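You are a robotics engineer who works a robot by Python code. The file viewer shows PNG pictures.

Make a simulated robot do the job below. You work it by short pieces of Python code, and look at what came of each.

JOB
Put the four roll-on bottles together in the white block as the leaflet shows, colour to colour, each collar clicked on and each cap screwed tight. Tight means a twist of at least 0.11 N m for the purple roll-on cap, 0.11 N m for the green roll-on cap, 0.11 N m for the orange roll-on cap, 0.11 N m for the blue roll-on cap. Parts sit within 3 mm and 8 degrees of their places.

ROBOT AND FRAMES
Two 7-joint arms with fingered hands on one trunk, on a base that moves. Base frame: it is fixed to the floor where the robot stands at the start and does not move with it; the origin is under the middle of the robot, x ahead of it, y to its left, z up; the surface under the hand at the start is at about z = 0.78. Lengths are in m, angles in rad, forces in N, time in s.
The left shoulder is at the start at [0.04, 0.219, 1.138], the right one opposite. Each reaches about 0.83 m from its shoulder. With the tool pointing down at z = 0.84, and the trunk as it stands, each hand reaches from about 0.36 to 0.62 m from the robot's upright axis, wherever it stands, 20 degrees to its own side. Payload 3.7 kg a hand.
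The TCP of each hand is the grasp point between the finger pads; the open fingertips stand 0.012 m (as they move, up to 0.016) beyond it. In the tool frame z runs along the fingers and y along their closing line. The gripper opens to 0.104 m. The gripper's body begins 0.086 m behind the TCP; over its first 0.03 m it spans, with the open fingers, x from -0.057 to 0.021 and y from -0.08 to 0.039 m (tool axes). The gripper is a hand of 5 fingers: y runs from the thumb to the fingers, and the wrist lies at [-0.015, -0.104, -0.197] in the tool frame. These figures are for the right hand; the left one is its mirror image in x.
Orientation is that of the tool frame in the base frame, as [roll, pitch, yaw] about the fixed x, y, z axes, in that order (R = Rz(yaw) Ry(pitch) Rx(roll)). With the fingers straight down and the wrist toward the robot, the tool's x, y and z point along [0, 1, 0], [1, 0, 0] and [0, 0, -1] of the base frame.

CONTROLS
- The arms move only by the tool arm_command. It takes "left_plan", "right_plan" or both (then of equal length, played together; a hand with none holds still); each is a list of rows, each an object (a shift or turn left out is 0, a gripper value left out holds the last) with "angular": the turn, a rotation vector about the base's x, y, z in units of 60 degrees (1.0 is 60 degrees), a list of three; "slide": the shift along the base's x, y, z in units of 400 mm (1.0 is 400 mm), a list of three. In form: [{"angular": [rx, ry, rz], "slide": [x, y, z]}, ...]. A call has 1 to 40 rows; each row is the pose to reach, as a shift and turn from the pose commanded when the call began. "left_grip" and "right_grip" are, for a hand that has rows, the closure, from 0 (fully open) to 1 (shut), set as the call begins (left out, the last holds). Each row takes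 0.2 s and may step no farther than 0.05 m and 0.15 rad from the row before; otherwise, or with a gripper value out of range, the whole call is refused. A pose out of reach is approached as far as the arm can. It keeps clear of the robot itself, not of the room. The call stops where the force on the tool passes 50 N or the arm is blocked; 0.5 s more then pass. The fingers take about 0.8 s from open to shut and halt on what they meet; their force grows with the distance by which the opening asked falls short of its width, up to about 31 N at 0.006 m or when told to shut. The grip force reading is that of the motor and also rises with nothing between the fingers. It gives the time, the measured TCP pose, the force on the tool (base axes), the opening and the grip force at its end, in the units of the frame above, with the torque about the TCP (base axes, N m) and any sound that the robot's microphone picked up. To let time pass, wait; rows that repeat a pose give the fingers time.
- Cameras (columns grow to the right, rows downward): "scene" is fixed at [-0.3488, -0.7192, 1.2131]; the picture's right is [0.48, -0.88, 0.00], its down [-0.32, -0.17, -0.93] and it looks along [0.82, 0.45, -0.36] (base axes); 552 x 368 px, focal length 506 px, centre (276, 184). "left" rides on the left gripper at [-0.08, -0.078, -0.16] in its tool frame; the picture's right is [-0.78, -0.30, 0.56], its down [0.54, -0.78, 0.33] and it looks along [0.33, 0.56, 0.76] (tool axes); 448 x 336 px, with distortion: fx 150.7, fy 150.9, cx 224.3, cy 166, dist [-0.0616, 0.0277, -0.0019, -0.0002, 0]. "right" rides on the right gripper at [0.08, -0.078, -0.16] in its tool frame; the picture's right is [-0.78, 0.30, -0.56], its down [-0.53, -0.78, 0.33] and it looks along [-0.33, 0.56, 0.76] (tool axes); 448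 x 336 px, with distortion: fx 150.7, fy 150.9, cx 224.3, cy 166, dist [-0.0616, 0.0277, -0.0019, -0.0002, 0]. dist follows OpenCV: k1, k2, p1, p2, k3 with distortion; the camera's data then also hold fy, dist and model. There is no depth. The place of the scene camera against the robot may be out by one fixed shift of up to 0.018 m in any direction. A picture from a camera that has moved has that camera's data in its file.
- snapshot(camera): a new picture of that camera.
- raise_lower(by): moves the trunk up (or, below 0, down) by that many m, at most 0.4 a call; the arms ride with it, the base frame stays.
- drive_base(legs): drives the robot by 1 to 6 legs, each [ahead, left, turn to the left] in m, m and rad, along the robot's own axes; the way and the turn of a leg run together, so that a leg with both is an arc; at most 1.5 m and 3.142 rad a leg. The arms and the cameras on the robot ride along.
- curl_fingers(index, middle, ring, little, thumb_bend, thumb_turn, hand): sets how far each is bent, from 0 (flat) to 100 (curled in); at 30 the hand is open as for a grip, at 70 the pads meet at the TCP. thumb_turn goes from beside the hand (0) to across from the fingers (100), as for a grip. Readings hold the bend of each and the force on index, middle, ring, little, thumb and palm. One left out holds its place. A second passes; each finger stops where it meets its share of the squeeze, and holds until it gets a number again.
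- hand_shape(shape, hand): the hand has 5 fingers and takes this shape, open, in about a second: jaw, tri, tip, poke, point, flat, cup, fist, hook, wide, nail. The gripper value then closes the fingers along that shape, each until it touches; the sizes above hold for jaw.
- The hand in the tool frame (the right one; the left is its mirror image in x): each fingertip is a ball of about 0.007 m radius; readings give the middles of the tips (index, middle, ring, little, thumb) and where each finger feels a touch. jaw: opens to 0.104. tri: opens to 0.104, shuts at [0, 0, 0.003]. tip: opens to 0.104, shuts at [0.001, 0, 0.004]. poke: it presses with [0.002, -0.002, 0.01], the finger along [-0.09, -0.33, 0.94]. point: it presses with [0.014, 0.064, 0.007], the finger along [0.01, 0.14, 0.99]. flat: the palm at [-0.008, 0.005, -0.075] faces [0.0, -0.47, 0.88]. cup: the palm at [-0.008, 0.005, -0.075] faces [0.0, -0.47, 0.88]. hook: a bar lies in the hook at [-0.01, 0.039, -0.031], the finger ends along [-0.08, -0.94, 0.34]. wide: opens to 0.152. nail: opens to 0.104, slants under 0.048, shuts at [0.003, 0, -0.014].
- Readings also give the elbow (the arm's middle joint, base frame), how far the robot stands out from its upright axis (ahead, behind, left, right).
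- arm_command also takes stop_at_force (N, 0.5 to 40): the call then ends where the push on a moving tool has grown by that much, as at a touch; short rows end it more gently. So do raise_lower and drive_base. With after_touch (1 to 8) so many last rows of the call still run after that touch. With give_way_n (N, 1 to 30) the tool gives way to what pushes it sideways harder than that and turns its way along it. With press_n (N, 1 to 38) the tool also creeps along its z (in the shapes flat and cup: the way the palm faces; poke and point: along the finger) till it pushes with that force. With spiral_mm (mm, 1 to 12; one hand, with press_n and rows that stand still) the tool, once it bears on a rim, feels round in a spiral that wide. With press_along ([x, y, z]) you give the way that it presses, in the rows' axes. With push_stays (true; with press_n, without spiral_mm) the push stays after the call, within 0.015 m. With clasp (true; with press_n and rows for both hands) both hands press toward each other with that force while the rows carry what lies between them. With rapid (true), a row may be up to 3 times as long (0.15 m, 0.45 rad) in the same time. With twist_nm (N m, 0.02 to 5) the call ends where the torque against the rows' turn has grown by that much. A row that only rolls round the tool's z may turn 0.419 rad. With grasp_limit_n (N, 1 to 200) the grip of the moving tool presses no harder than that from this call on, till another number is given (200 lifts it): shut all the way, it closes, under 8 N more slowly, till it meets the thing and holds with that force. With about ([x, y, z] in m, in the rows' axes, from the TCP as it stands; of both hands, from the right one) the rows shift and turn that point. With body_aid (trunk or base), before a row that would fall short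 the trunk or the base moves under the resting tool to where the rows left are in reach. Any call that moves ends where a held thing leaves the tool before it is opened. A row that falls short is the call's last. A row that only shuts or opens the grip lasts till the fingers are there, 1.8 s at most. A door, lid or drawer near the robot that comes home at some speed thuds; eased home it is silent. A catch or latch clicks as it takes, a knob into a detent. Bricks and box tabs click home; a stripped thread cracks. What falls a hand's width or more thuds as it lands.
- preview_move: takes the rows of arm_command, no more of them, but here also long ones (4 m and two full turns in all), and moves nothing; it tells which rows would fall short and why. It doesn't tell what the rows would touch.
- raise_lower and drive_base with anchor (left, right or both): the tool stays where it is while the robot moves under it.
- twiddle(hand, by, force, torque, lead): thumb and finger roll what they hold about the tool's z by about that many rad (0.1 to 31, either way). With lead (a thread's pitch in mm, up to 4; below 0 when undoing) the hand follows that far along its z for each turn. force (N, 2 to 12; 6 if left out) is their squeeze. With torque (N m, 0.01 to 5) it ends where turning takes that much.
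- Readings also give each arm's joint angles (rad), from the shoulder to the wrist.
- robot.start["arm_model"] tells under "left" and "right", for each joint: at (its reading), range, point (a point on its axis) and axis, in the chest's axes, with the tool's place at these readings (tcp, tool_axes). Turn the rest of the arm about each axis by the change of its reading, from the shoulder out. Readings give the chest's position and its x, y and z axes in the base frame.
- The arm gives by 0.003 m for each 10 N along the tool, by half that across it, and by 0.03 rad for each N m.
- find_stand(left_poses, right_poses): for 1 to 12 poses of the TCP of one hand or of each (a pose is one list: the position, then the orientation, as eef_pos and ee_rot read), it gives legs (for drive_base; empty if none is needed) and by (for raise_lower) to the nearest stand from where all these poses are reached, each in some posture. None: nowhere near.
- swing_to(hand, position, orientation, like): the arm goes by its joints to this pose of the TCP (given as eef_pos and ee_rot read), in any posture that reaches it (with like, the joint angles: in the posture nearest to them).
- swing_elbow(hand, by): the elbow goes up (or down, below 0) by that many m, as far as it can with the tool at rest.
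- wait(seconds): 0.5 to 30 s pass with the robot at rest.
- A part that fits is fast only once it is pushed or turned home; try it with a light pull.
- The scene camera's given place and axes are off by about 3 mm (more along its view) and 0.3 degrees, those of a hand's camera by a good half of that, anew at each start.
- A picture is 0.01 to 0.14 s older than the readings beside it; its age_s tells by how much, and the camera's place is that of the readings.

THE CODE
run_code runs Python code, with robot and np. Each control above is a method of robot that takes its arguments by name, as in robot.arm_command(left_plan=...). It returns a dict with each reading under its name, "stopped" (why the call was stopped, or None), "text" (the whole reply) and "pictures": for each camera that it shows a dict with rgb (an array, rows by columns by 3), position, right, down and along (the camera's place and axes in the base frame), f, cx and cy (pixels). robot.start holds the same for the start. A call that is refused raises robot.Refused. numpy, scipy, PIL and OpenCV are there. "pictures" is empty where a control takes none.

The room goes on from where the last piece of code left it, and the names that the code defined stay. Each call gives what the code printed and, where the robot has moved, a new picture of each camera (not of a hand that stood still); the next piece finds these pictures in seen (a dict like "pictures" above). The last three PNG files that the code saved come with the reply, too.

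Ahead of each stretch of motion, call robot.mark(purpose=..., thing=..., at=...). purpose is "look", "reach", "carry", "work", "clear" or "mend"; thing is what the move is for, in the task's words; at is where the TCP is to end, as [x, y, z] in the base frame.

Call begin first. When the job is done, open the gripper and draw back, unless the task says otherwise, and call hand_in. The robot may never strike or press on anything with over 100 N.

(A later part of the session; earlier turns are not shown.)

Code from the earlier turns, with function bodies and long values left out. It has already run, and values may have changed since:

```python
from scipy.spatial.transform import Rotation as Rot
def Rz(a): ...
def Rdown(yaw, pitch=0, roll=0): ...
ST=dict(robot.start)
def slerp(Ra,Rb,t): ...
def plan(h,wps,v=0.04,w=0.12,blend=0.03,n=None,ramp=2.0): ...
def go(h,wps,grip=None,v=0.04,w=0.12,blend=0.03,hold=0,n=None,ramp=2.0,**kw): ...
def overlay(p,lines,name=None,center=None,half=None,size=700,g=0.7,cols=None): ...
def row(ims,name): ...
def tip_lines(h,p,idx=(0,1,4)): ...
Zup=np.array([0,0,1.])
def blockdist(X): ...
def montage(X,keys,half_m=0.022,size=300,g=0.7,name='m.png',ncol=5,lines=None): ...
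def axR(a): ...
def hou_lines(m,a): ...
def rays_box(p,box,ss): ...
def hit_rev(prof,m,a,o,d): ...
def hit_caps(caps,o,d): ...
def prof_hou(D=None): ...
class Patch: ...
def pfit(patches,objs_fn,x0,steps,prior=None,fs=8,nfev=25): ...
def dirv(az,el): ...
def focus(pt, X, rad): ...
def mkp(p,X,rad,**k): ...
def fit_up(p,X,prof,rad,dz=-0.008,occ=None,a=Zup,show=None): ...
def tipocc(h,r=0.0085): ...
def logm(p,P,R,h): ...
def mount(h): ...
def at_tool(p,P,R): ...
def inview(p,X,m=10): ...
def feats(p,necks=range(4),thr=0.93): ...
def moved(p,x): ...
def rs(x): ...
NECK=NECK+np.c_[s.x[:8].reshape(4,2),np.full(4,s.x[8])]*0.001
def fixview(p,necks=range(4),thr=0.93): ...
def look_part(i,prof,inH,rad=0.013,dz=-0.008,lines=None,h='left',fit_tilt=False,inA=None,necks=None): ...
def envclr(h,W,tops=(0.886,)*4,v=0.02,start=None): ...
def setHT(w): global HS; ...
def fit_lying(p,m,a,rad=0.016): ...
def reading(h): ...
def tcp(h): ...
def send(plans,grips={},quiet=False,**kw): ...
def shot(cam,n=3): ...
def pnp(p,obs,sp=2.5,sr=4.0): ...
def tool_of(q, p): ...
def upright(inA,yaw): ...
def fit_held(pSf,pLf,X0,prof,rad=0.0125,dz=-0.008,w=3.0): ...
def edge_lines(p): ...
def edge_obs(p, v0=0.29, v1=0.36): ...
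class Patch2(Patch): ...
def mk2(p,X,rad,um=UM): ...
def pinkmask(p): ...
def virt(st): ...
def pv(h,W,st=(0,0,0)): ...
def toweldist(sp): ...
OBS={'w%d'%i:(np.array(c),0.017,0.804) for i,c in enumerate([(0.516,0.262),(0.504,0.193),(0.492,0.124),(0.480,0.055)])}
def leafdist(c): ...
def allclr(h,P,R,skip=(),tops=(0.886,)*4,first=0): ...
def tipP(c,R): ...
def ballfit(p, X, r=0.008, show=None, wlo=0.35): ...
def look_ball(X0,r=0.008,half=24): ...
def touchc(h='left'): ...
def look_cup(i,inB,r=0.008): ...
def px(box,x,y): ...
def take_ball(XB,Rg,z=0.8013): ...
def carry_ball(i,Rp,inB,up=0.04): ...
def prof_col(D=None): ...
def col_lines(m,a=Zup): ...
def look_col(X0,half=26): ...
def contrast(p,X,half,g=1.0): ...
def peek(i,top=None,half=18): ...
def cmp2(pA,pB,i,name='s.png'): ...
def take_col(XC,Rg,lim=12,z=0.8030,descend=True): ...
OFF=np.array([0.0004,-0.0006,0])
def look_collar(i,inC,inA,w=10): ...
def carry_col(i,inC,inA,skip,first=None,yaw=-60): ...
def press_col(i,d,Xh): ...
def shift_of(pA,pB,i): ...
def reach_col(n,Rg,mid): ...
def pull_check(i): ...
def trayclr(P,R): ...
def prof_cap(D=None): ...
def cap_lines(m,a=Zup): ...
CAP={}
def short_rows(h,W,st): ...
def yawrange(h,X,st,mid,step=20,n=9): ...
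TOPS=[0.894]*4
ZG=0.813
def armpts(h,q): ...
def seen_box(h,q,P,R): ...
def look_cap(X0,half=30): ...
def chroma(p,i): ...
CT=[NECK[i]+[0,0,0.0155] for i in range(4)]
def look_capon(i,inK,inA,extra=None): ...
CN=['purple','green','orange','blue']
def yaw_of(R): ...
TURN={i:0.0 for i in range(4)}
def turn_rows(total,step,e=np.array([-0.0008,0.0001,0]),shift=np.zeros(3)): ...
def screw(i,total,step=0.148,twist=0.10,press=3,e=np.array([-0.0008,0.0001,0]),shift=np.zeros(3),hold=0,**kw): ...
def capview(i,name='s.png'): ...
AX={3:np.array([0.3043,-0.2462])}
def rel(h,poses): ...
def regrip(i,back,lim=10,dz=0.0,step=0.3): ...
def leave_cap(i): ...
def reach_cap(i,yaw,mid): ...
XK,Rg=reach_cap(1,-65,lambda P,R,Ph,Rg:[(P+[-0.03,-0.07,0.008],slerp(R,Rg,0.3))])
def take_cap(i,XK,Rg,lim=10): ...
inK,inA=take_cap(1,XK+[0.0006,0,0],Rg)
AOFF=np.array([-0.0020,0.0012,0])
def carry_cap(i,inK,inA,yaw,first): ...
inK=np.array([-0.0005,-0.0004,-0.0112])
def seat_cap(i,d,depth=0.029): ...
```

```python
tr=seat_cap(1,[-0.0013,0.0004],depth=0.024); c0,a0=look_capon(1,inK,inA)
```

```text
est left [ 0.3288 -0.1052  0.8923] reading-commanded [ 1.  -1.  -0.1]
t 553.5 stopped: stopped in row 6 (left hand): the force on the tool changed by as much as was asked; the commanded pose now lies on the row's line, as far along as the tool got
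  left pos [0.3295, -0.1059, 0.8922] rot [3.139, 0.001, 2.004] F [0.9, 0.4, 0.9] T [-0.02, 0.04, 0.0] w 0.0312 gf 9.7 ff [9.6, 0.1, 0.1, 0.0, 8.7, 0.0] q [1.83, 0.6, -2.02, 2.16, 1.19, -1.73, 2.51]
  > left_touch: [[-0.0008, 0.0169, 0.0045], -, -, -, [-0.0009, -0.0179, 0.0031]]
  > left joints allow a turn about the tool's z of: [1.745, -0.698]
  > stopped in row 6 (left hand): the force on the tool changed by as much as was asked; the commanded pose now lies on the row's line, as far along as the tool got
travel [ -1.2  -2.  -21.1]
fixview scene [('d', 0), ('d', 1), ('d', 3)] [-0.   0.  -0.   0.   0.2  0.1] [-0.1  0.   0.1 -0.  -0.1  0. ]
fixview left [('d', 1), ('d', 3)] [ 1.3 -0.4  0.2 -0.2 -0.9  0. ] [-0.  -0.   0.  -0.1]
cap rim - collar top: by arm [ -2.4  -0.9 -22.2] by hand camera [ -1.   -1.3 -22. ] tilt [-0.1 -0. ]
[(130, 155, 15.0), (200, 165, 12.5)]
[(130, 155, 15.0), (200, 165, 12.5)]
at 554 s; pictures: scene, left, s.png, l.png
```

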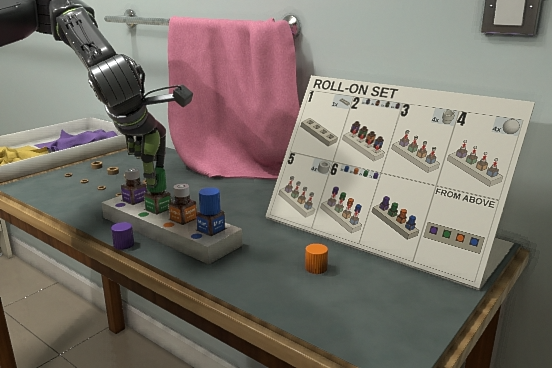

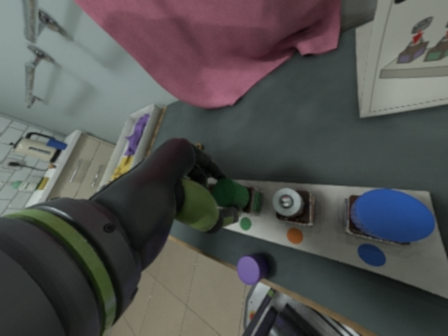

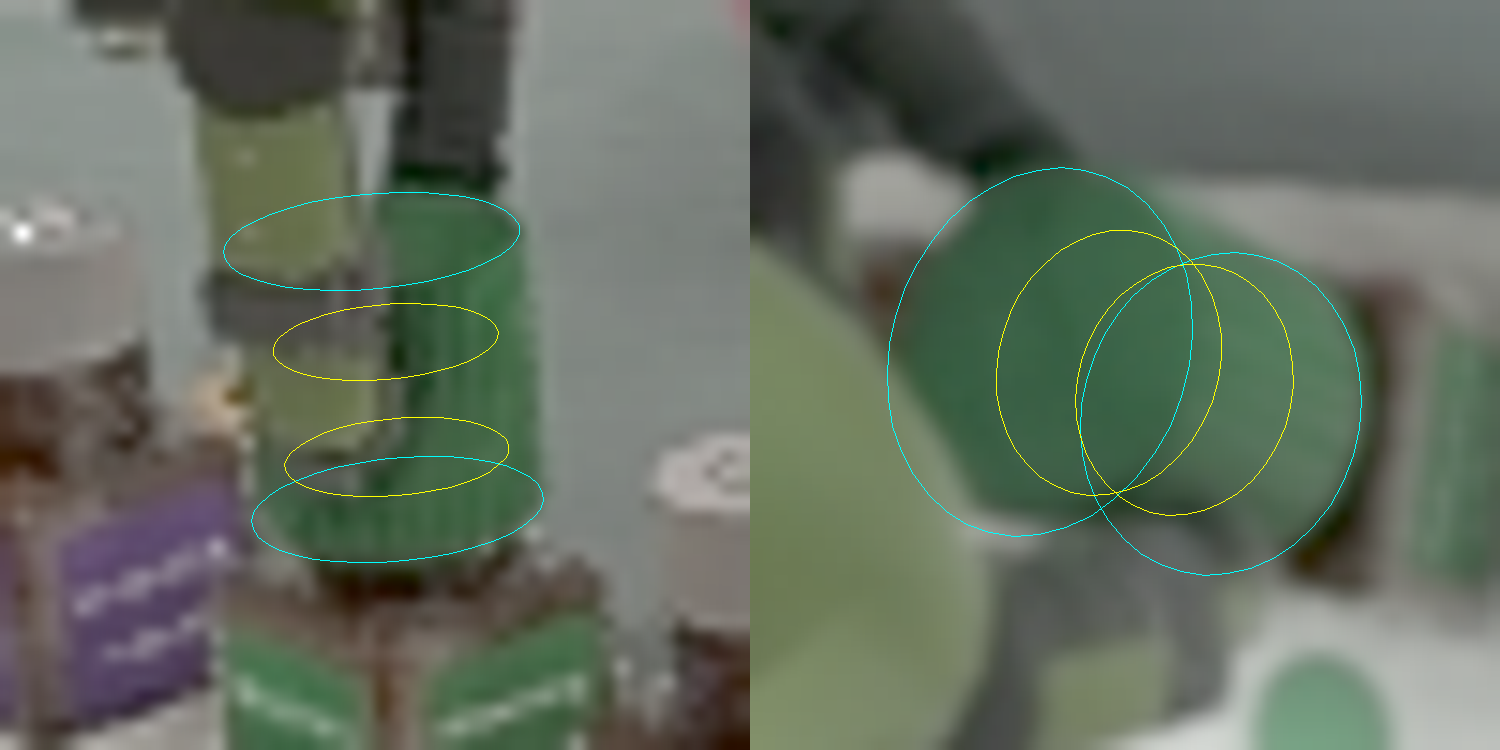

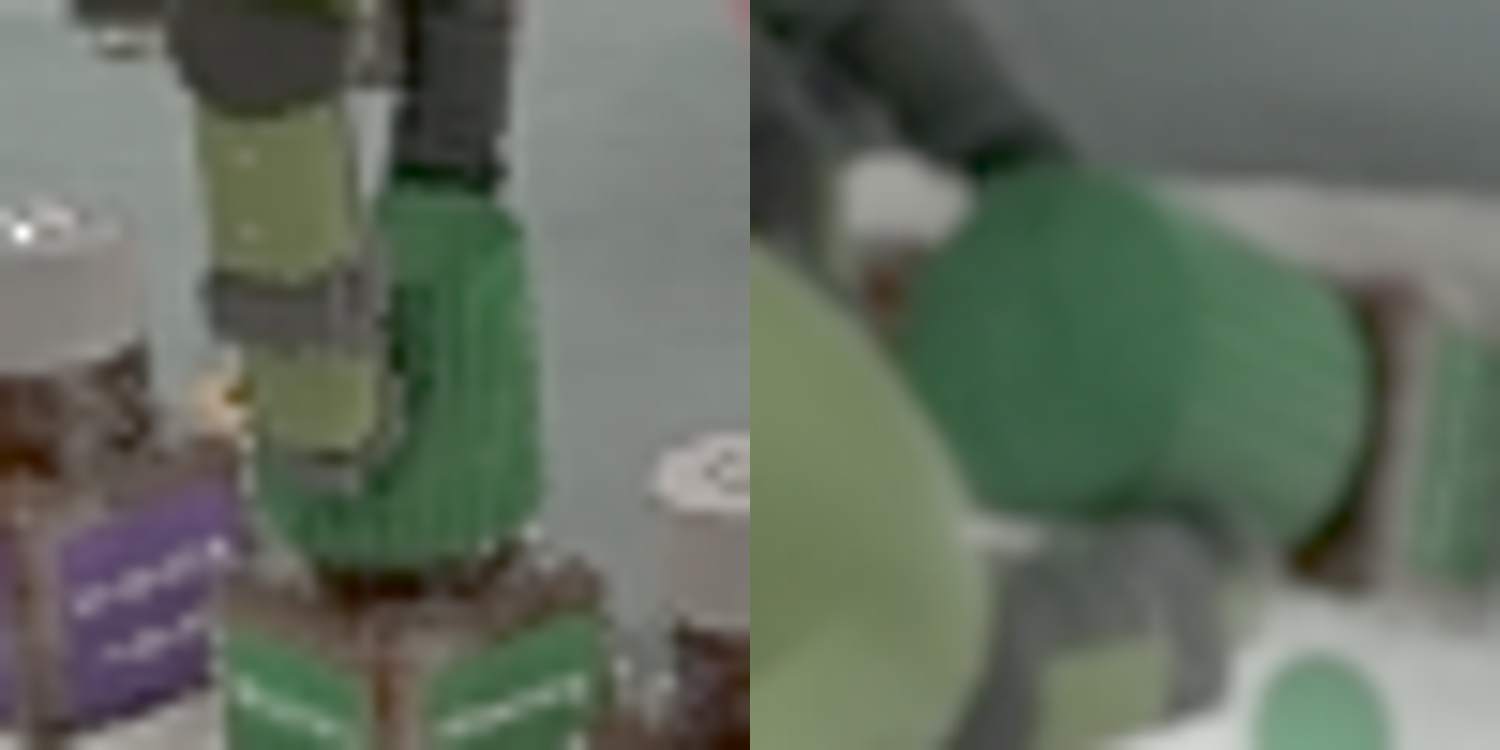

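```python
def stroke(i,total,step,e,press=2.5):
    t=robot.preview_move(left_plan=rel('left',turn_rows(total,step,e)))['text'].split('\n')[0]
    if 'every' not in t: print(t); return None
    P0,R0=reading('left'); robot.mark(purpose='work',thing=CN[i]+' roll-on cap (screw on clockwise)',at=P0.tolist())
    r=send({'left':turn_rows(total,step,e)},twist_nm=0.10,press_n=press,press_along=[0,0,-1]); P1,R1=reading('left')
    da=(yaw_of(R0)-yaw_of(R1)+20)%360-20; TURN[i]+=da; print('turned',round(da,1),'total',round(TURN[i],1),'yaw now',round(yaw_of(R1),1),'moved',((P1-P0)*1000).round(1),'heard',r.get('heard')); return r
e=np.array([-0.0008,-0.0004,0]); P,R=tcp('left'); AX[1]=(P+R@e)[:2]; print(AX[1])
r=stroke(1,4.45,0.148,e); capview(1)
```

```text
[ 0.32880344 -0.10608338]
t 560.2 stopped: None
  left pos [0.3276, -0.1066, 0.889] rot [3.14, 0.004, -2.446] F [-0.4, 1.0, 2.4] T [0.01, -0.01, 0.04] w 0.0311 gf 9.3 ff [9.6, 0.0, 0.0, 0.1, 9.0, 0.1] q [1.61, 0.52, -1.78, 1.49, 2.0, -1.92, -2.51]
  > left_touch: [[-0.0002, 0.0171, 0.0043], -, -, -, [-0.0007, -0.0177, 0.0031]]
  > left joints allow a turn about the tool's z of: [0.698, -5.061]
turned 255.0 total 255.0 yaw now 129.9 moved [-1.9 -0.7 -3.2] heard None
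fixview scene [('d', 0), ('d', 1), ('d', 2), ('d', 3)] [-0.1 -0.1 -0.   0.   0.2  0.2] [-0.1 -0.   0.   0.  -0.1 -0.   0.1  0. ]
[(128, 156, 10.714285714285714), (128, 156, 10.714285714285714)]
at 560 s; pictures: scene, left, s.png
```

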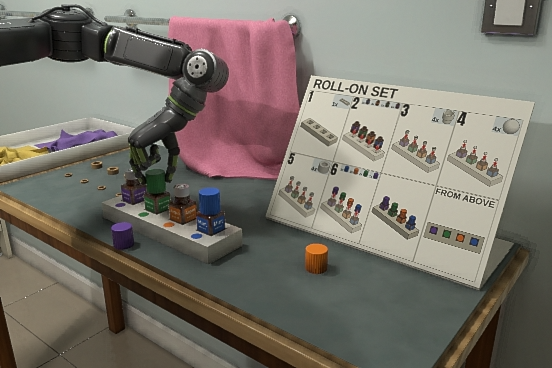

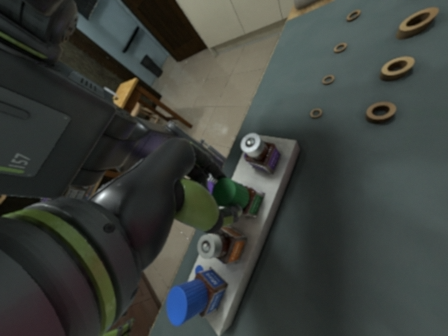

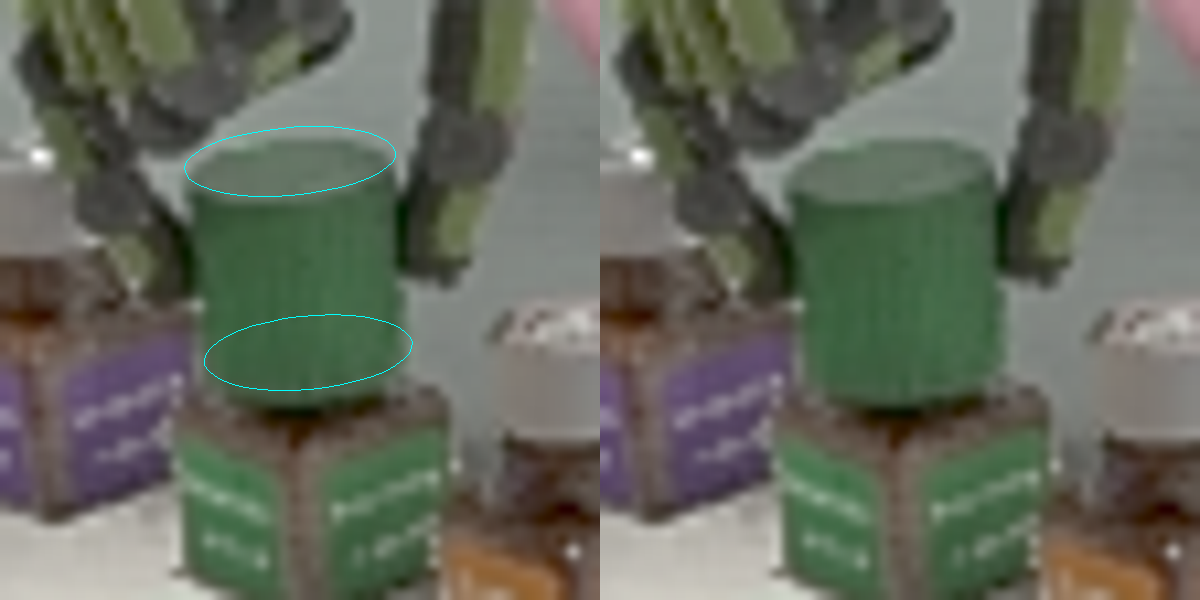

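```python
def regrip(i,back,lim=10,dz=0.0,step=0.34):
    P,R=tcp('left'); Pn=np.array([*AX[i],P[2]+dz]); n=int(np.ceil(back/step))
    robot.mark(purpose='work',thing=CN[i]+' roll-on cap (let go, wind back, grip again)',at=Pn.tolist())
    R0=Rdown(yaw_of(R)); ps=[(Pn,R0)]*2+[(Pn,Rz(np.degrees(back*(k+1)/n))@R0) for k in range(n)]
    ps=[(Pn,R)]*2+[(Pn,Rot.from_rotvec(-R[:,2]*back*(k+1)/n).as_matrix()@R) for k in range(n)]
    t=robot.preview_move(left_plan=rel('left',ps))['text'].split('\n')[0]
    if 'every' not in t: print(t); return None
    send({'left':ps},{'left':0.48},quiet=True); P,R=tcp('left')
    return send({'left':[(np.array([*AX[i],P[2]]),Rdown(yaw_of(R)))]*5},{'left':1.0},grasp_limit_n=lim)
def finish(i,backs=(4.35,4.35)):
    for b in backs:
        r=regrip(i,b,dz=0.0008)
        if r is None: return None
        r=stroke(i,b,0.148,np.array([-0.0003,-0.0002,0]),press=2)
        if r is None or r['stopped']: break
    capview(i); return r
AX[1]=np.array([0.3287,-0.1058]); r=finish(1)
```

```text
est left [ 0.3287 -0.1058  0.8898] reading-commanded [ 0.5  0.3 -0.2]
t 565.3 stopped: None
  left pos [0.3292, -0.1055, 0.8896] rot [-3.141, -0.008, 1.908] F [0.14, -0.2, 0.13] T [0.0, 0.0, 0.0] w 0.0321 gf 9.9 ff [2.4, 0.0, 0.1, 0.0, 2.3, 0.0] q [1.69, 0.67, -1.86, 2.19, 1.08, -1.82, 2.36]
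  > left_touch: [[-0.0006, 0.018, 0.0043], -, -, -, [0.0005, -0.0163, 0.003]]
  > left joints allow a turn about the tool's z of: [5.061, -0.698]
t 571.9 stopped: None
  left pos [0.3294, -0.105, 0.8885] rot [3.141, -0.005, -2.442] F [1.3, 2.0, 2.8] T [0.02, 0.02, 0.03] w 0.0302 gf 10.1 ff [10.4, 0.0, 0.0, 0.1, 10.2, 0.0] q [1.55, 0.53, -1.68, 1.48, 1.95, -1.98, -2.48]
  > left_touch: [[-0.0013, 0.0161, 0.0038], -, -, -, [0.0004, -0.0175, 0.0031]]
  > left joints allow a turn about the tool's z of: [0.698, -5.061]
turned 249.2 total 504.2 yaw now 130.1 moved [ 0.2  0.5 -1.1] heard None
  est left [ 0.3289 -0.1059  0.8885] reading-commanded [ 1.1 -0.3 -1.9]
t 578.2 stopped: None
  left pos [0.3298, -0.1061, 0.887] rot [-3.136, 0.001, 1.905] F [0.2, 0.23, 0.02] T [-0.01, 0.01, -0.01] w 0.0292 gf 10.0 ff [8.7, 0.0, 0.0, 0.0, 8.6, 0.0] q [1.64, 0.69, -1.81, 2.2, 1.05, -1.84, 2.35]
  > left_touch: [[-0.0002, 0.0171, 0.0044], -, -, -, [0.001, -0.0176, 0.0031]]
  > left joints allow a turn about the tool's z of: [5.061, -0.698]
t 584.2 stopped: stopped in row 27 (left hand): the torque grew by the amount asked; the commanded pose is now the measured one
  left pos [0.3305, -0.1038, 0.8864] rot [3.141, 0.0, -1.803] F [1.2, 0.8, -0.5] T [0.0, -0.01, 0.15] w 0.0301 gf 10.2 ff [8.3, 0.0, 0.1, 0.0, 10.7, 0.0] q [1.52, 0.66, -1.63, 1.47, 2.11, -1.77, -2.02]
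  > left_touch: [[-0.0003, 0.0165, 0.0036], -, -, -, [-0.0001, -0.0181, 0.0028]]
  > left joints allow a turn about the tool's z of: [1.222, -4.538]
  > stopped in row 27 (left hand): the torque grew by the amount asked; the commanded pose is now the measured one
turned 212.5 total 716.7 yaw now 166.7 moved [ 0.7  2.3 -0.6] heard None
fixview scene [('d', 0), ('d', 1), ('d', 2), ('d', 3)] [-0.1  0.  -0.  -0.   0.2  0.1] [ 0.  -0.   0.   0.  -0.1 -0.   0.   0. ]
[(127, 156, 10.714285714285714), (127, 156, 10.714285714285714)]
at 584 s; pictures: scene, left, s.png
```

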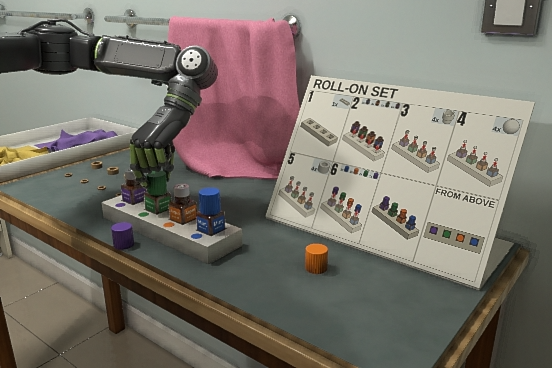

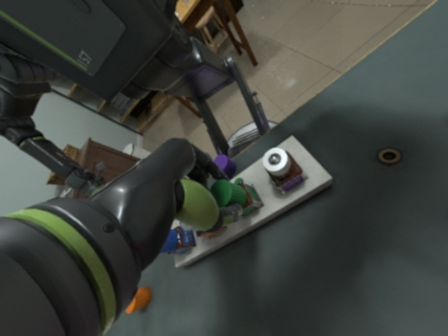

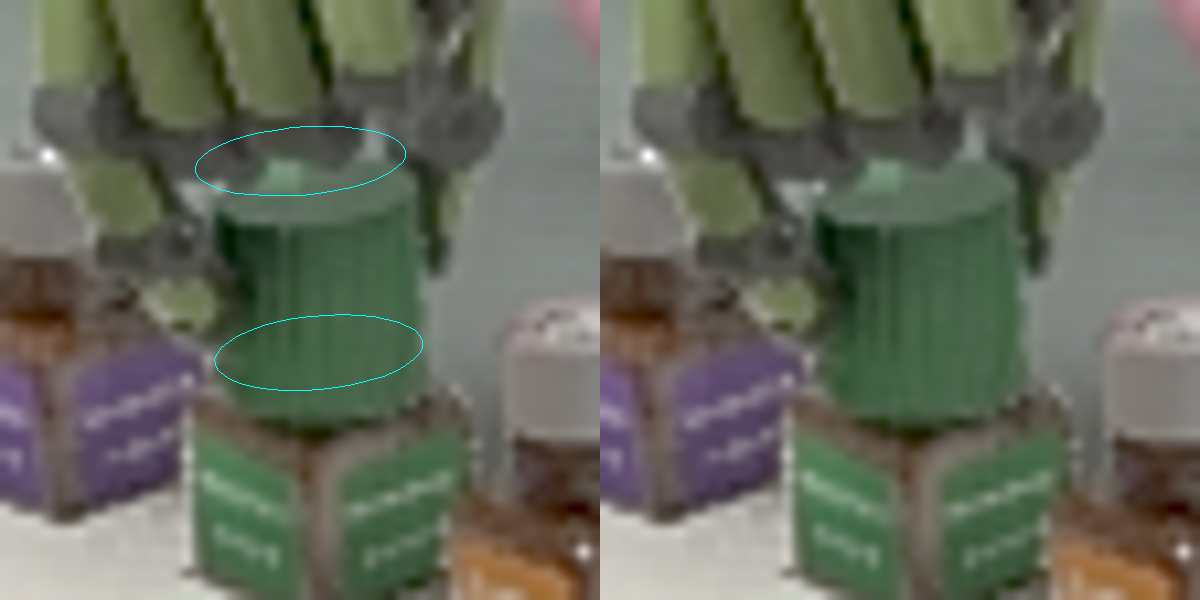

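```python
r=screw(1,0.18,step=0.03,twist=0.035,press=0,e=np.array([-0.0002,-0.0003,0]))
```

```text
est left [ 0.3305 -0.1039  0.8864] reading-commanded [ 0.  -0.4  0. ]
t 585.2 stopped: stopped in row 3 (left hand): the torque grew by the amount asked; the commanded pose is now the measured one
  left pos [0.3305, -0.1042, 0.8864] rot [3.139, 0.004, -1.828] F [0.1, 0.5, 0.9] T [-0.01, 0.07, 0.14] w 0.0301 gf 10.7 ff [8.6, 0.0, 0.1, 0.0, 10.8, 0.0] q [1.51, 0.65, -1.63, 1.46, 2.11, -1.79, -2.04]
  > left_touch: [[0.0007, 0.0165, 0.0032], -, -, -, [0.0004, -0.018, 0.0018]]
  > left joints allow a turn about the tool's z of: [1.222, -4.538]
  > stopped in row 3 (left hand): the torque grew by the amount asked; the commanded pose is now the measured one
turned 1.4 total 718.1 yaw now 165.3 moved [ 0.  -0.4  0. ] heard None
at 585 s; pictures: scene
```

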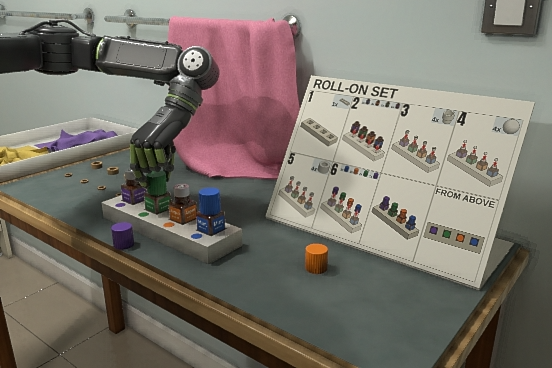

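```python
r=screw(1,0.105,step=0.035,twist=0.09,press=0,e=np.array([-0.0002,-0.0003,0]),hold=1)
```

```text
est left [ 0.3306 -0.1039  0.8864] reading-commanded [ 0.4 -0.4  0. ]
t 586.5 stopped: None
  left pos [0.3309, -0.1042, 0.8864] rot [3.135, 0.002, -1.929] F [-0.9, 3.8, 0.4] T [-0.03, 0.05, 0.21] w 0.0301 gf 10.0 ff [9.3, 0.1, 0.1, 0.0, 11.6, 0.0] q [1.51, 0.63, -1.62, 1.44, 2.08, -1.83, -2.11]
  > left_touch: [[0.0, 0.0174, 0.004], -, -, -, [-0.0002, -0.0176, 0.0016]]
  > left joints allow a turn about the tool's z of: [1.222, -4.538]
turned 5.8 total 723.9 yaw now 159.5 moved [0.4 0.  0. ] heard None
at 587 s; pictures: scene, left
```

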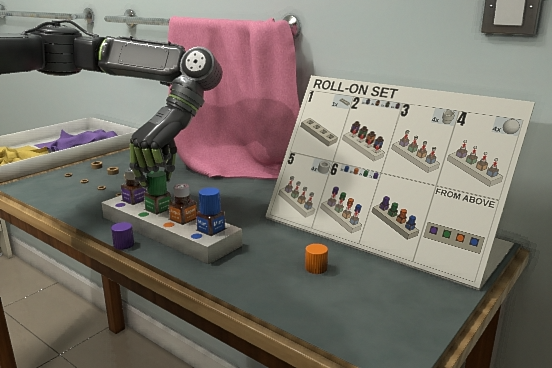

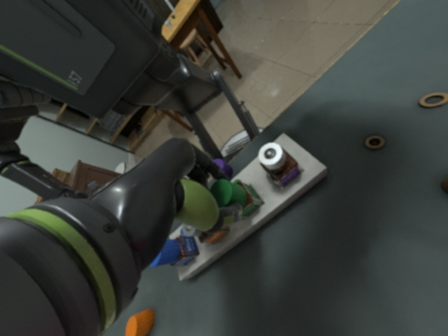

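```python
r=leave_cap(1)
setHT(0.052); c=np.array([*CAP[0][:2],ZG])
print([(yaw,allclr('left',tipP(c,Rdown(yaw)),Rdown(yaw),skip=('cap0',),tops=TOPS)) for yaw in (-90,-100,-110,-120,-130)])
P,R=tcp('left'); print(yaw_of(R))
XK,Rg=reach_cap(0,-112,lambda P,R,Ph,Rg:[(P+[-0.05,0,0.01],slerp(R,Rg,0.55)),(Ph+[0.003,0,0.075],slerp(R,Rg,0.95))])
```

```text
est left [ 0.3305 -0.1042  0.9285] reading-commanded [-0.3 -1.   0.2]
t 589.2 stopped: None
  left pos [0.3303, -0.1049, 0.9286] rot [3.136, 0.001, -1.934] F [-0.1, 0.3, -0.4] T [-0.01, -0.05, 0.01] w 0.0532 gf 0.1 ff [0.1, 0.0, 0.1, 0.1, 0.0, 0.0] q [1.63, 0.63, -1.66, 1.46, 2.18, -1.87, -2.09]
  > left joints allow a turn about the tool's z of: [1.222, -4.712]
fixview scene [('d', 0), ('d', 1), ('d', 2), ('d', 3)] [-0.   0.1 -0.1 -0.   0.2  0.1] [ 0.  0.  0.  0. -0. -0. -0. -0.]
[(128, 156, 10.714285714285714), (128, 156, 10.714285714285714)]
[(-90, (0.0164, 'b1', 9)), (-100, (0.0182, 'b2', 9)), (-110, (0.0206, 'block', 7)), (-120, (0.0196, 'b1', 11)), (-130, (0.0139, 'block', 5))]
159.26680781003435
17 (0.0211, 'b1', 3) every row is in reach (0.0209, 'block', 7)
  est left [ 0.2348 -0.1058  0.8518] reading-commanded [-0.6  0.5 -2.7]
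t 592.9 stopped: None
  left pos [0.2344, -0.1055, 0.8499] rot [-3.137, -0.002, -0.387] F [-0.5, -0.2, -0.3] T [-0.01, -0.01, -0.01] w 0.0532 gf 0.2 ff [0.1, 0.0, 0.0, 0.1, 0.0, 0.0] q [1.52, 1.12, -1.83, 2.23, 1.62, -0.74, -0.43]
  > left joints allow a turn about the tool's z of: [3.316, -0.698]
cap [ 0.2317 -0.1058  0.828 ] moved [-3.3  0.2  0. ] res 7.5 in tool [-2.9  1.2 23.8]
[(211, 167, 10.0), (87, 199, 8.823529411764707)]
at 593 s; pictures: scene, left, s.png, l.png
```

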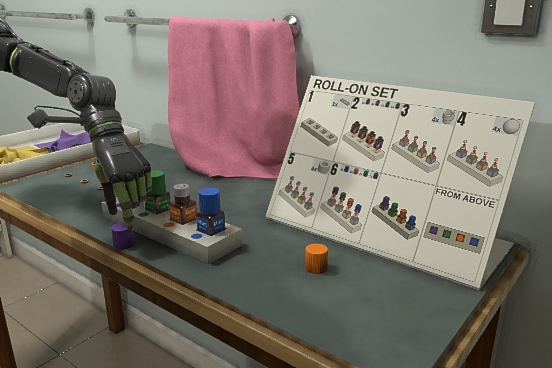

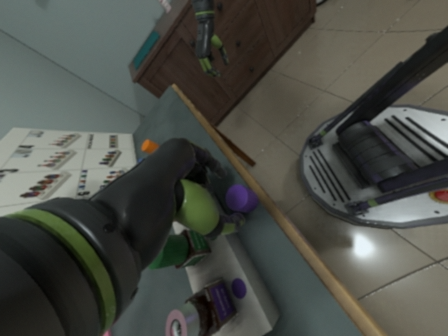

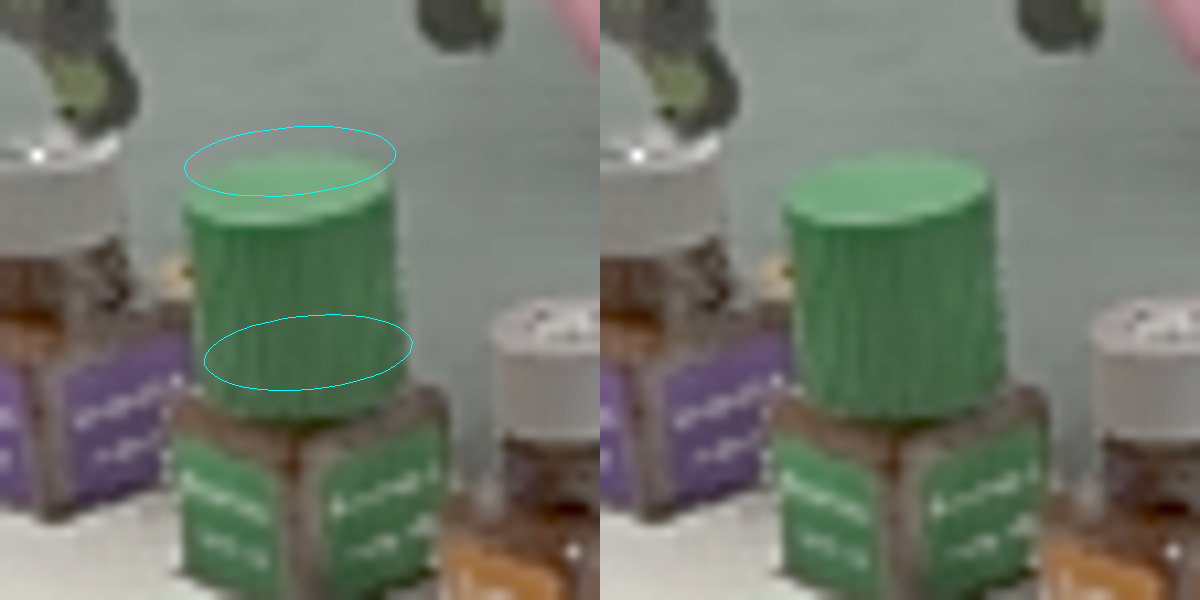

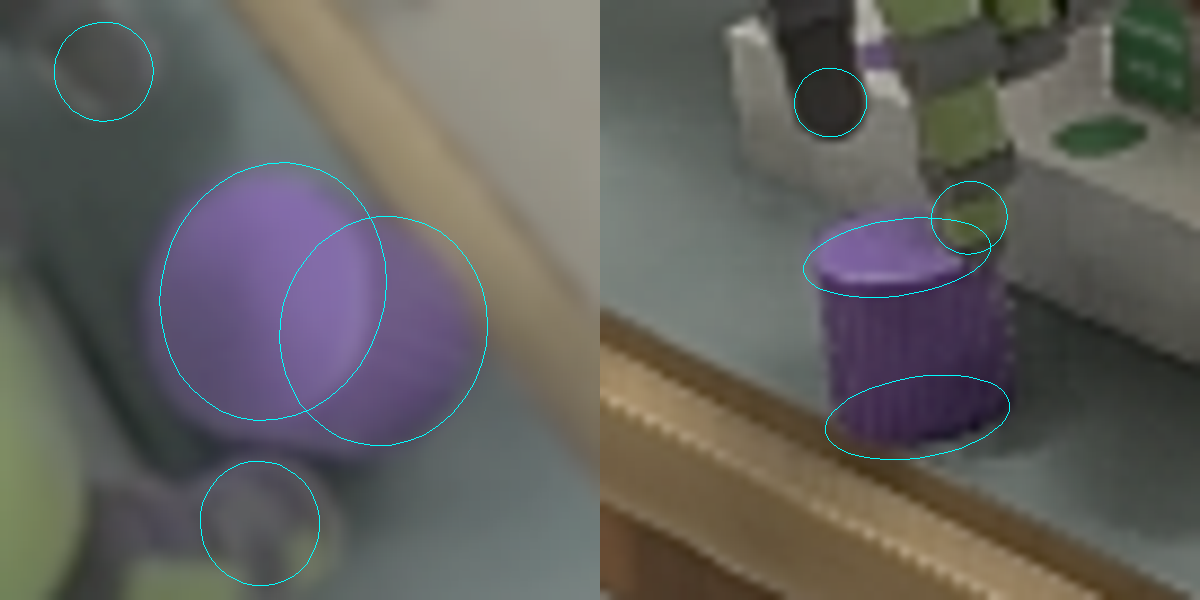

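```python
def chroma2(p,i):
    a=p['rgb'].astype(float); R_,G_,B_=a[...,0],a[...,1],a[...,2]
    m=[B_-G_,G_-(R_+B_)/2,R_-B_,B_-R_][i]; q=dict(p); q['rgb']=np.repeat(np.clip(m*3,0,255)[...,None],3,2); return q
def fit_cap(i,X0):
    P,R=tcp('left'); pT=at_tool(shot('left',8),P,R); q=chroma2(pT,i); X=X0
    for it in range(2):
        pt=mkp(q,X-[0,0,0.014],0.03); y,e=pfit([pt],lambda x,_:[(prof_cap(),np.array([x[0],x[1],X0[2]]),Zup)],X[:2],[0.0006]*2,nfev=15); X=np.array([y[0],y[1],X0[2]])
    print('cap',X.round(4),'res',round(e,1),'in tool',(R.T@(X-P)*1000).round(1))
    row([overlay(pT,cap_lines(X)+tip_lines('left',pT,(0,4)),center=X-[0,0,0.01],half=30,size=600,g=0.55),overlay(q,cap_lines(X),center=X-[0,0,0.01],half=30,size=600,g=1)],'l.png'); return X
XK=fit_cap(0,CAP[0])
```

```text
cap [ 0.2336 -0.1066  0.828 ] res 18.1 in tool [-0.9  1.2 23.8]
[(210, 167, 10.0), (210, 167, 10.0)]
at 593 s; pictures: l.png
```

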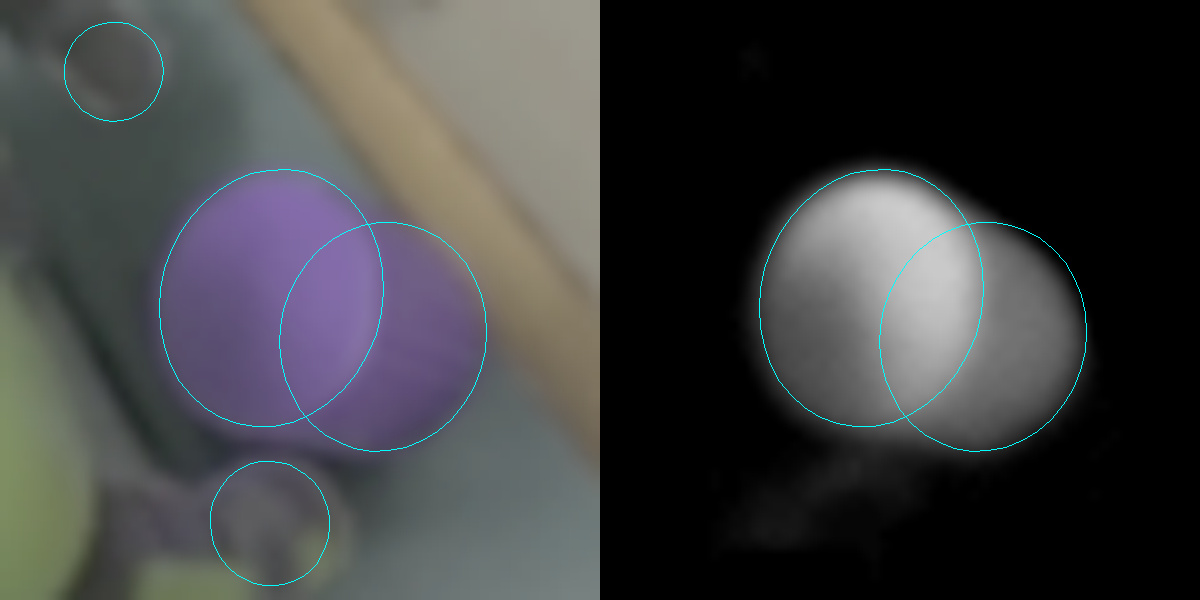

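```python
inK,inA=take_cap(0,XK+[0.0003,0.0005,0],Rg)
```

```text
est left [ 0.2339 -0.1067  0.8174] reading-commanded [-0.3 -1.2 -0.8]
t 593.9 stopped: None
  left pos [0.2337, -0.1076, 0.8168] rot [-3.137, -0.002, -0.389] F [0.0, 0.0, 0.7] T [0.0, 0.03, 0.0] w 0.0532 gf 0.1 ff [0.0, 0.0, 0.1, 0.0, 0.0, 0.0] q [1.44, 1.09, -1.86, 2.19, 1.55, -0.68, -0.44]
  > left joints allow a turn about the tool's z of: [3.316, -2.618]
  est left [ 0.234  -0.1064  0.8176] reading-commanded [-0.8 -1.1 -0.3]
t 595.4 stopped: None
  left pos [0.2332, -0.1075, 0.8173] rot [3.14, 0.004, -0.388] F [0.08, 0.05, 0.17] T [0.02, -0.02, 0.0] w 0.0305 gf 9.9 ff [9.1, 0.1, 0.0, 0.0, 9.0, 0.0] q [1.44, 1.09, -1.86, 2.19, 1.56, -0.68, -0.45]
  > left_touch: [[0.0003, 0.0144, 0.0038], -, -, -, [-0.0002, -0.0203, 0.0029]]
  > left joints allow a turn about the tool's z of: [3.316, -2.618]
touch middle [ 0.  -2.9  3.4] [[0.0002, 0.0192, 0.0038], [0.0085, -0.0036, -0.0498], [0.0248, -0.0066, -0.058], [0.0358, -0.008, -0.0642], [-0.0007, -0.0252, 0.003]]
[(199, 166, 10.0), (92, 204, 10.0)]
at 595 s; pictures: scene, left, l.png
```

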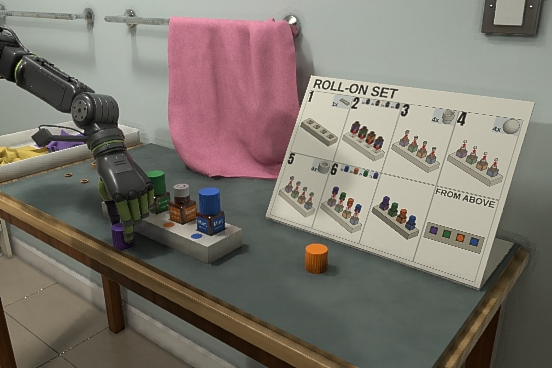

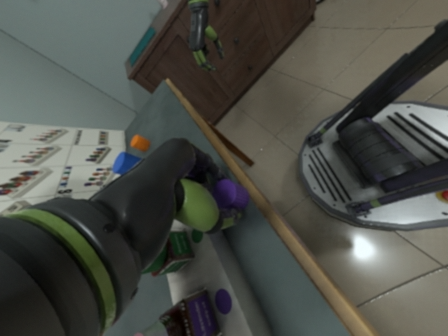

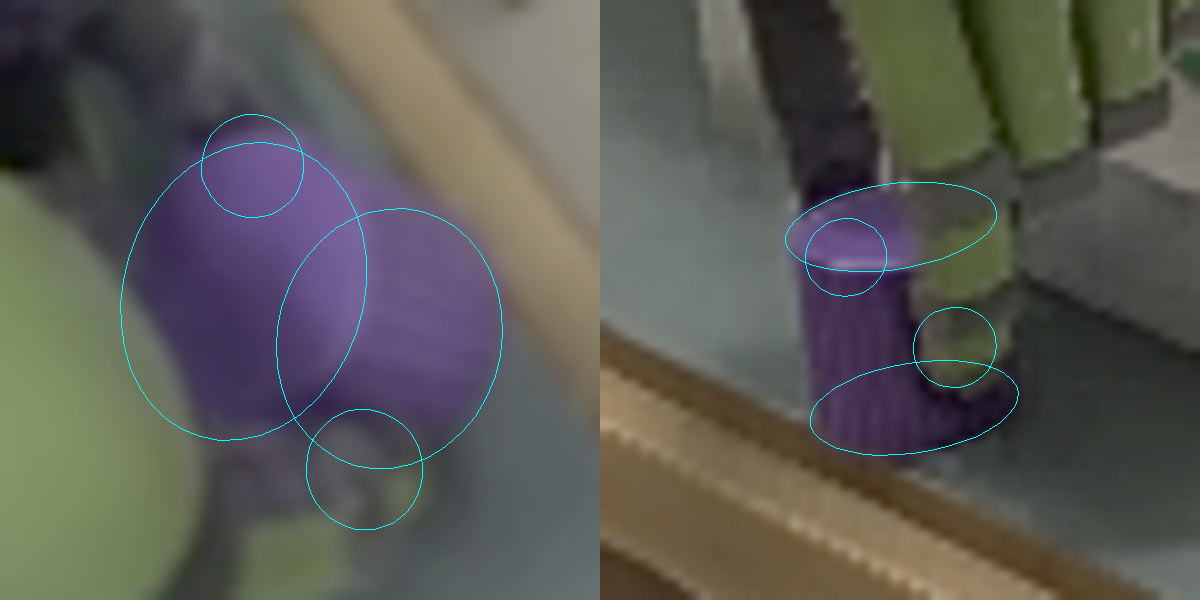

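```python
inK=np.array([0.0,-0.0022,-0.0114]); AOFF=np.array([-0.0028,0.0,0])
c0,a0=carry_cap(0,inK,inA,25,lambda P,R,Pp,Rp:[(P+[-0.002,0.003,0.06],R),(P+[0.02,0.035,0.115],slerp(R,Rp,0.15)),(Pp+[-0.03,-0.008,0.019],slerp(R,Rp,0.6))])
```

```text
27 (0.0264, 'b2', 9) 0.023 every row is in reach
rim over last rows [[-18.0, -4.0, 22.0], [-14.0, -3.0, 21.0], [-10.0, -2.0, 21.0], [-6.0, -1.0, 20.0], [-3.0, -1.0, 19.0], [-2.0, -1.0, 14.0], [-2.0, -1.0, 10.0], [-2.0, -1.0, 6.0], [-2.0, -1.0, 3.0], [-2.0, -1.0, 3.0]]
  est left [ 0.3014 -0.0485  0.9356] reading-commanded [ 0.8 -1.2  0.4]
t 598.7 stopped: None
  left pos [0.302, -0.0493, 0.9359] rot [3.14, 0.002, 0.837] F [-0.2, 0.3, -0.4] T [0.0, -0.02, 0.0] w 0.0291 gf 10.2 ff [10.0, 0.1, 0.0, 0.0, 9.9, 0.1] q [1.71, 1.33, -1.71, 2.51, 1.03, -1.19, 1.08]
  > left_touch: [[-0.0016, 0.0167, 0.004], -, -, -, [0.0, -0.0193, 0.0027]]
  > left hand out of reach, approached as far as the arm can: row 13 (row 13: joint 4 at its end (1 is at the shoulder); short by 0.003 m and 0.07 rad)
  > left joints allow a turn about the tool's z of: [4.014, 0.0]
fixview scene [('d', 0), ('d', 1), ('d', 2), ('d', 3)] [-0.1  0.1 -0.   0.   0.2  0.1] [ 0.1  0.  -0.  -0.  -0.  -0.  -0.   0. ]
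fixview left [('d', 0), ('d', 2), ('d', 3)] [ 0.7 -0.6  0.7 -0.7 -1.  -0.6] [-0.1 -0.  -0.  -0.   0.1 -0. ]
cap rim - collar top: by arm [-43.7 -12.5  21.4] by hand camera [-42.9 -13.3  22.1] tilt [0. 0.]
[(100, 140, 15.0), (195, 168, 12.5)]
[(100, 140, 15.0), (195, 168, 12.5)]
at 599 s; pictures: scene, left, s.png, l.png
```

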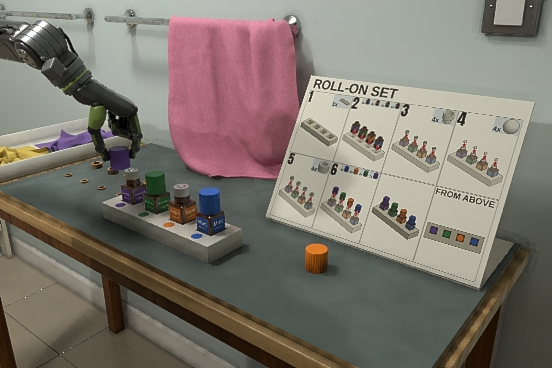

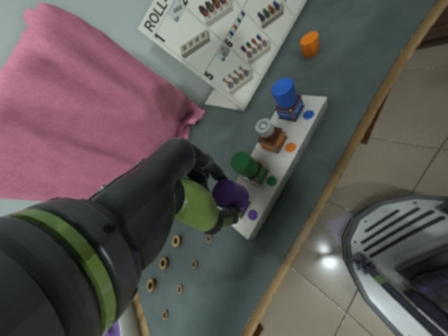

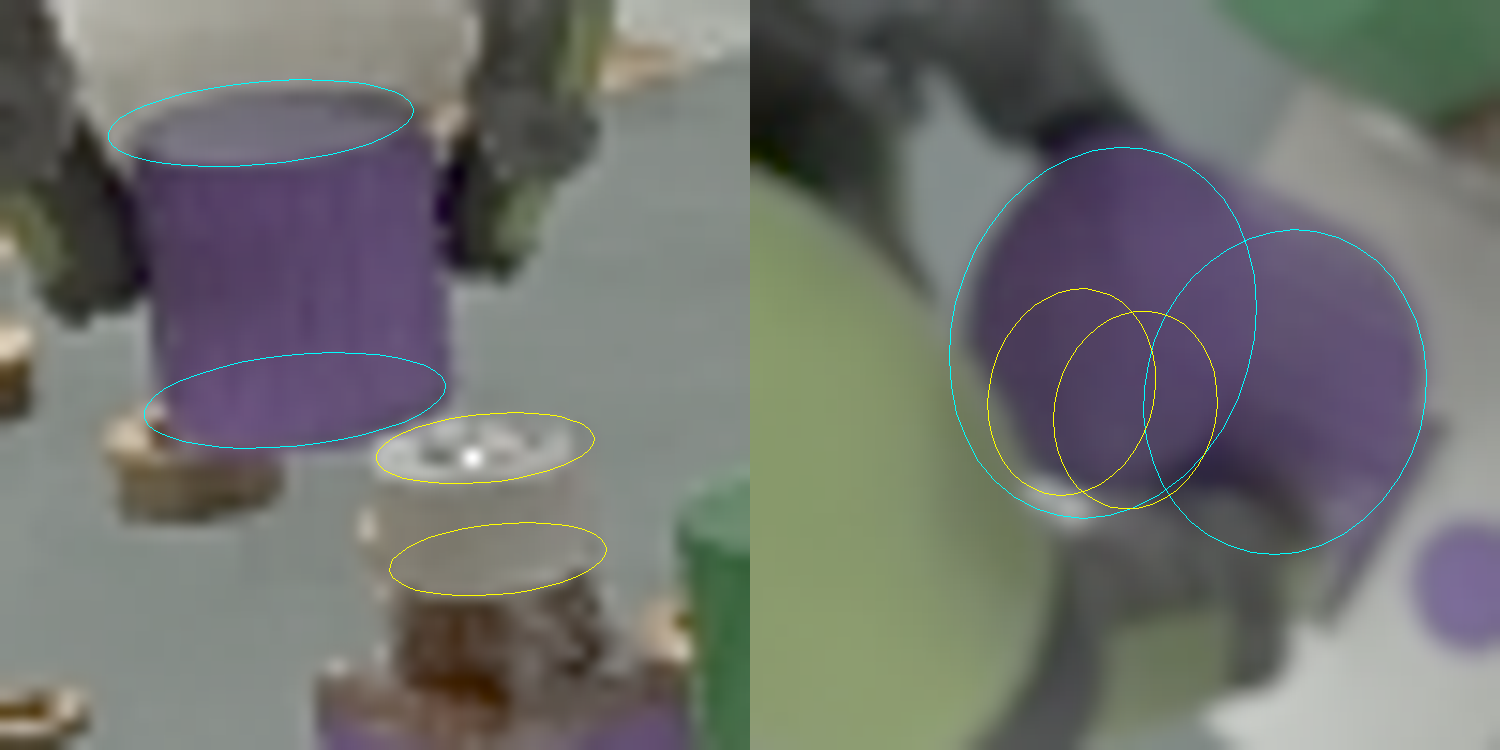

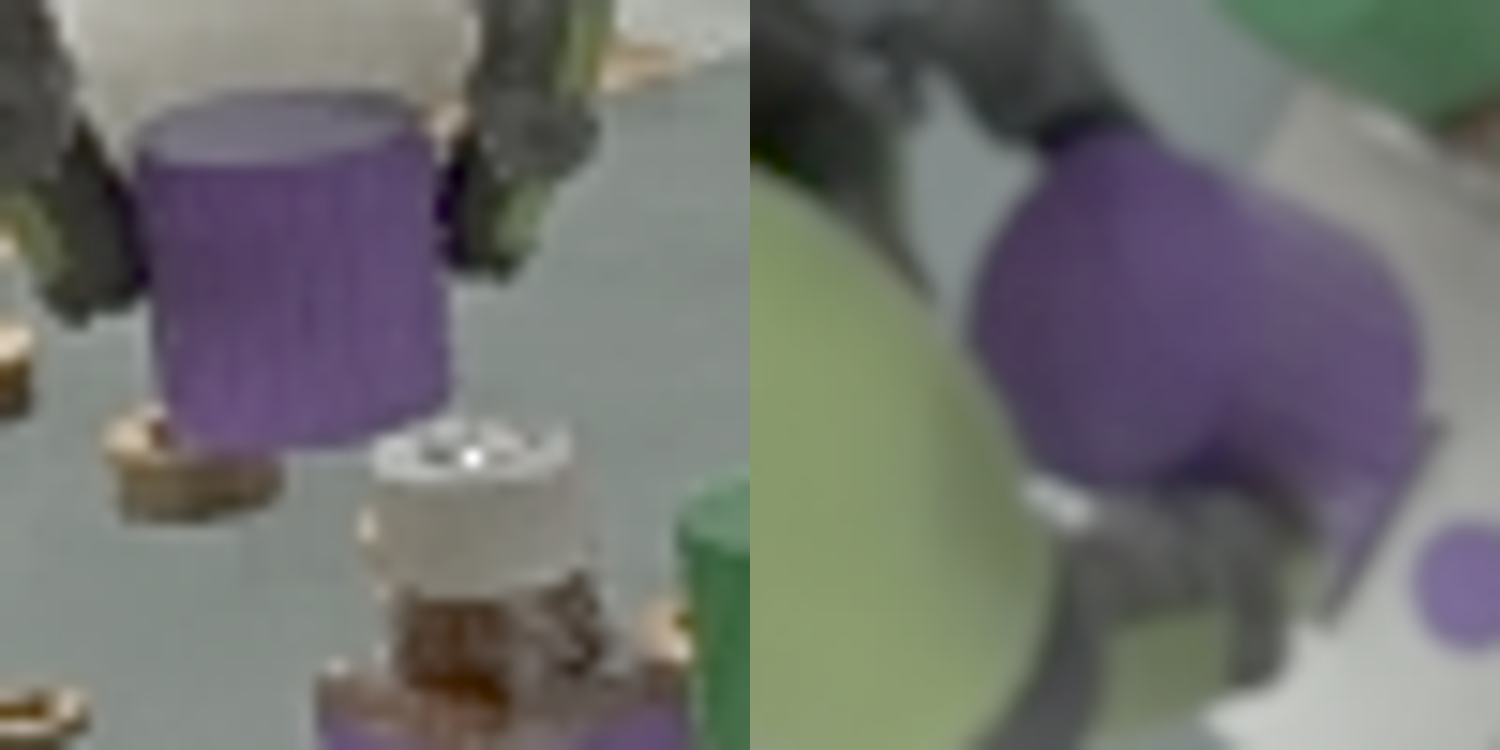

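```python
inK=np.array([0.0,0.0,-0.0114]); inA=np.array([0,0.043,-1.0]); inA/=np.linalg.norm(inA)
P,R=tcp('left'); Rp=upright(inA,22); Pp=CT[0]+np.array([-0.0006,0.0005,0])+[-0.0008,0.0008,0]+[0,0,0.036+0.003]-Rp@inK
W=[(Pp+[-0.003,0,0.018],slerp(R,Rp,0.25)),(Pp+[0,0,0.014],Rp)]
ps=plan('left',W,v=0.025,w=0.13,blend=0.01,ramp=1.0)+[(Pp+[0,0,z],Rp) for z in (0.009,0.004,0.0,0.0)]
t=robot.preview_move(left_plan=rel('left',ps))['text'].split('\n')[0]; print(len(ps),t)
if 'every' in t:
    robot.mark(purpose='carry',thing='purple roll-on cap',at=(Pp-[0,0,0.025]).tolist())
    send({'left':ps}); c0,a0=look_capon(0,inK,inA)
```

```text
14 every row is in reach
  est left [ 0.3429 -0.0336  0.9174] reading-commanded [ 1.1 -2.   0.4]
t 601.7 stopped: None
  left pos [0.3437, -0.035, 0.9177] rot [3.102, 0.0, 1.95] F [-0.1, -0.5, -0.9] T [-0.01, -0.02, 0.0] w 0.0291 gf 10.2 ff [9.7, 0.0, 0.0, 0.0, 9.7, 0.0] q [1.77, 0.91, -1.87, 2.35, 1.05, -1.85, 2.29]
  > left_touch: [[0.0, 0.016, 0.0036], -, -, -, [0.0004, -0.0186, 0.0031]]
  > left joints allow a turn about the tool's z of: [5.061, -0.698]
fixview scene [('d', 0), ('d', 1), ('d', 2), ('d', 3)] [-0.   0.1 -0.   0.   0.2  0.1] [ 0.   0.   0.  -0.   0.  -0.  -0.1  0. ]
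fixview left [('d', 1), ('d', 2)] [ 0.1 -2.2  0.8 -1.4 -0.  -0.3] [-0.1 -0.1  0.2  0. ]
cap rim - collar top: by arm [-1.1  0.7  3.1] by hand camera [-1.  -1.7  3.8] tilt [0.1 0. ]
[(106, 141, 15.0), (204, 167, 12.5)]
[(106, 141, 15.0), (204, 167, 12.5)]
at 602 s; pictures: scene, left, s.png, l.png
```

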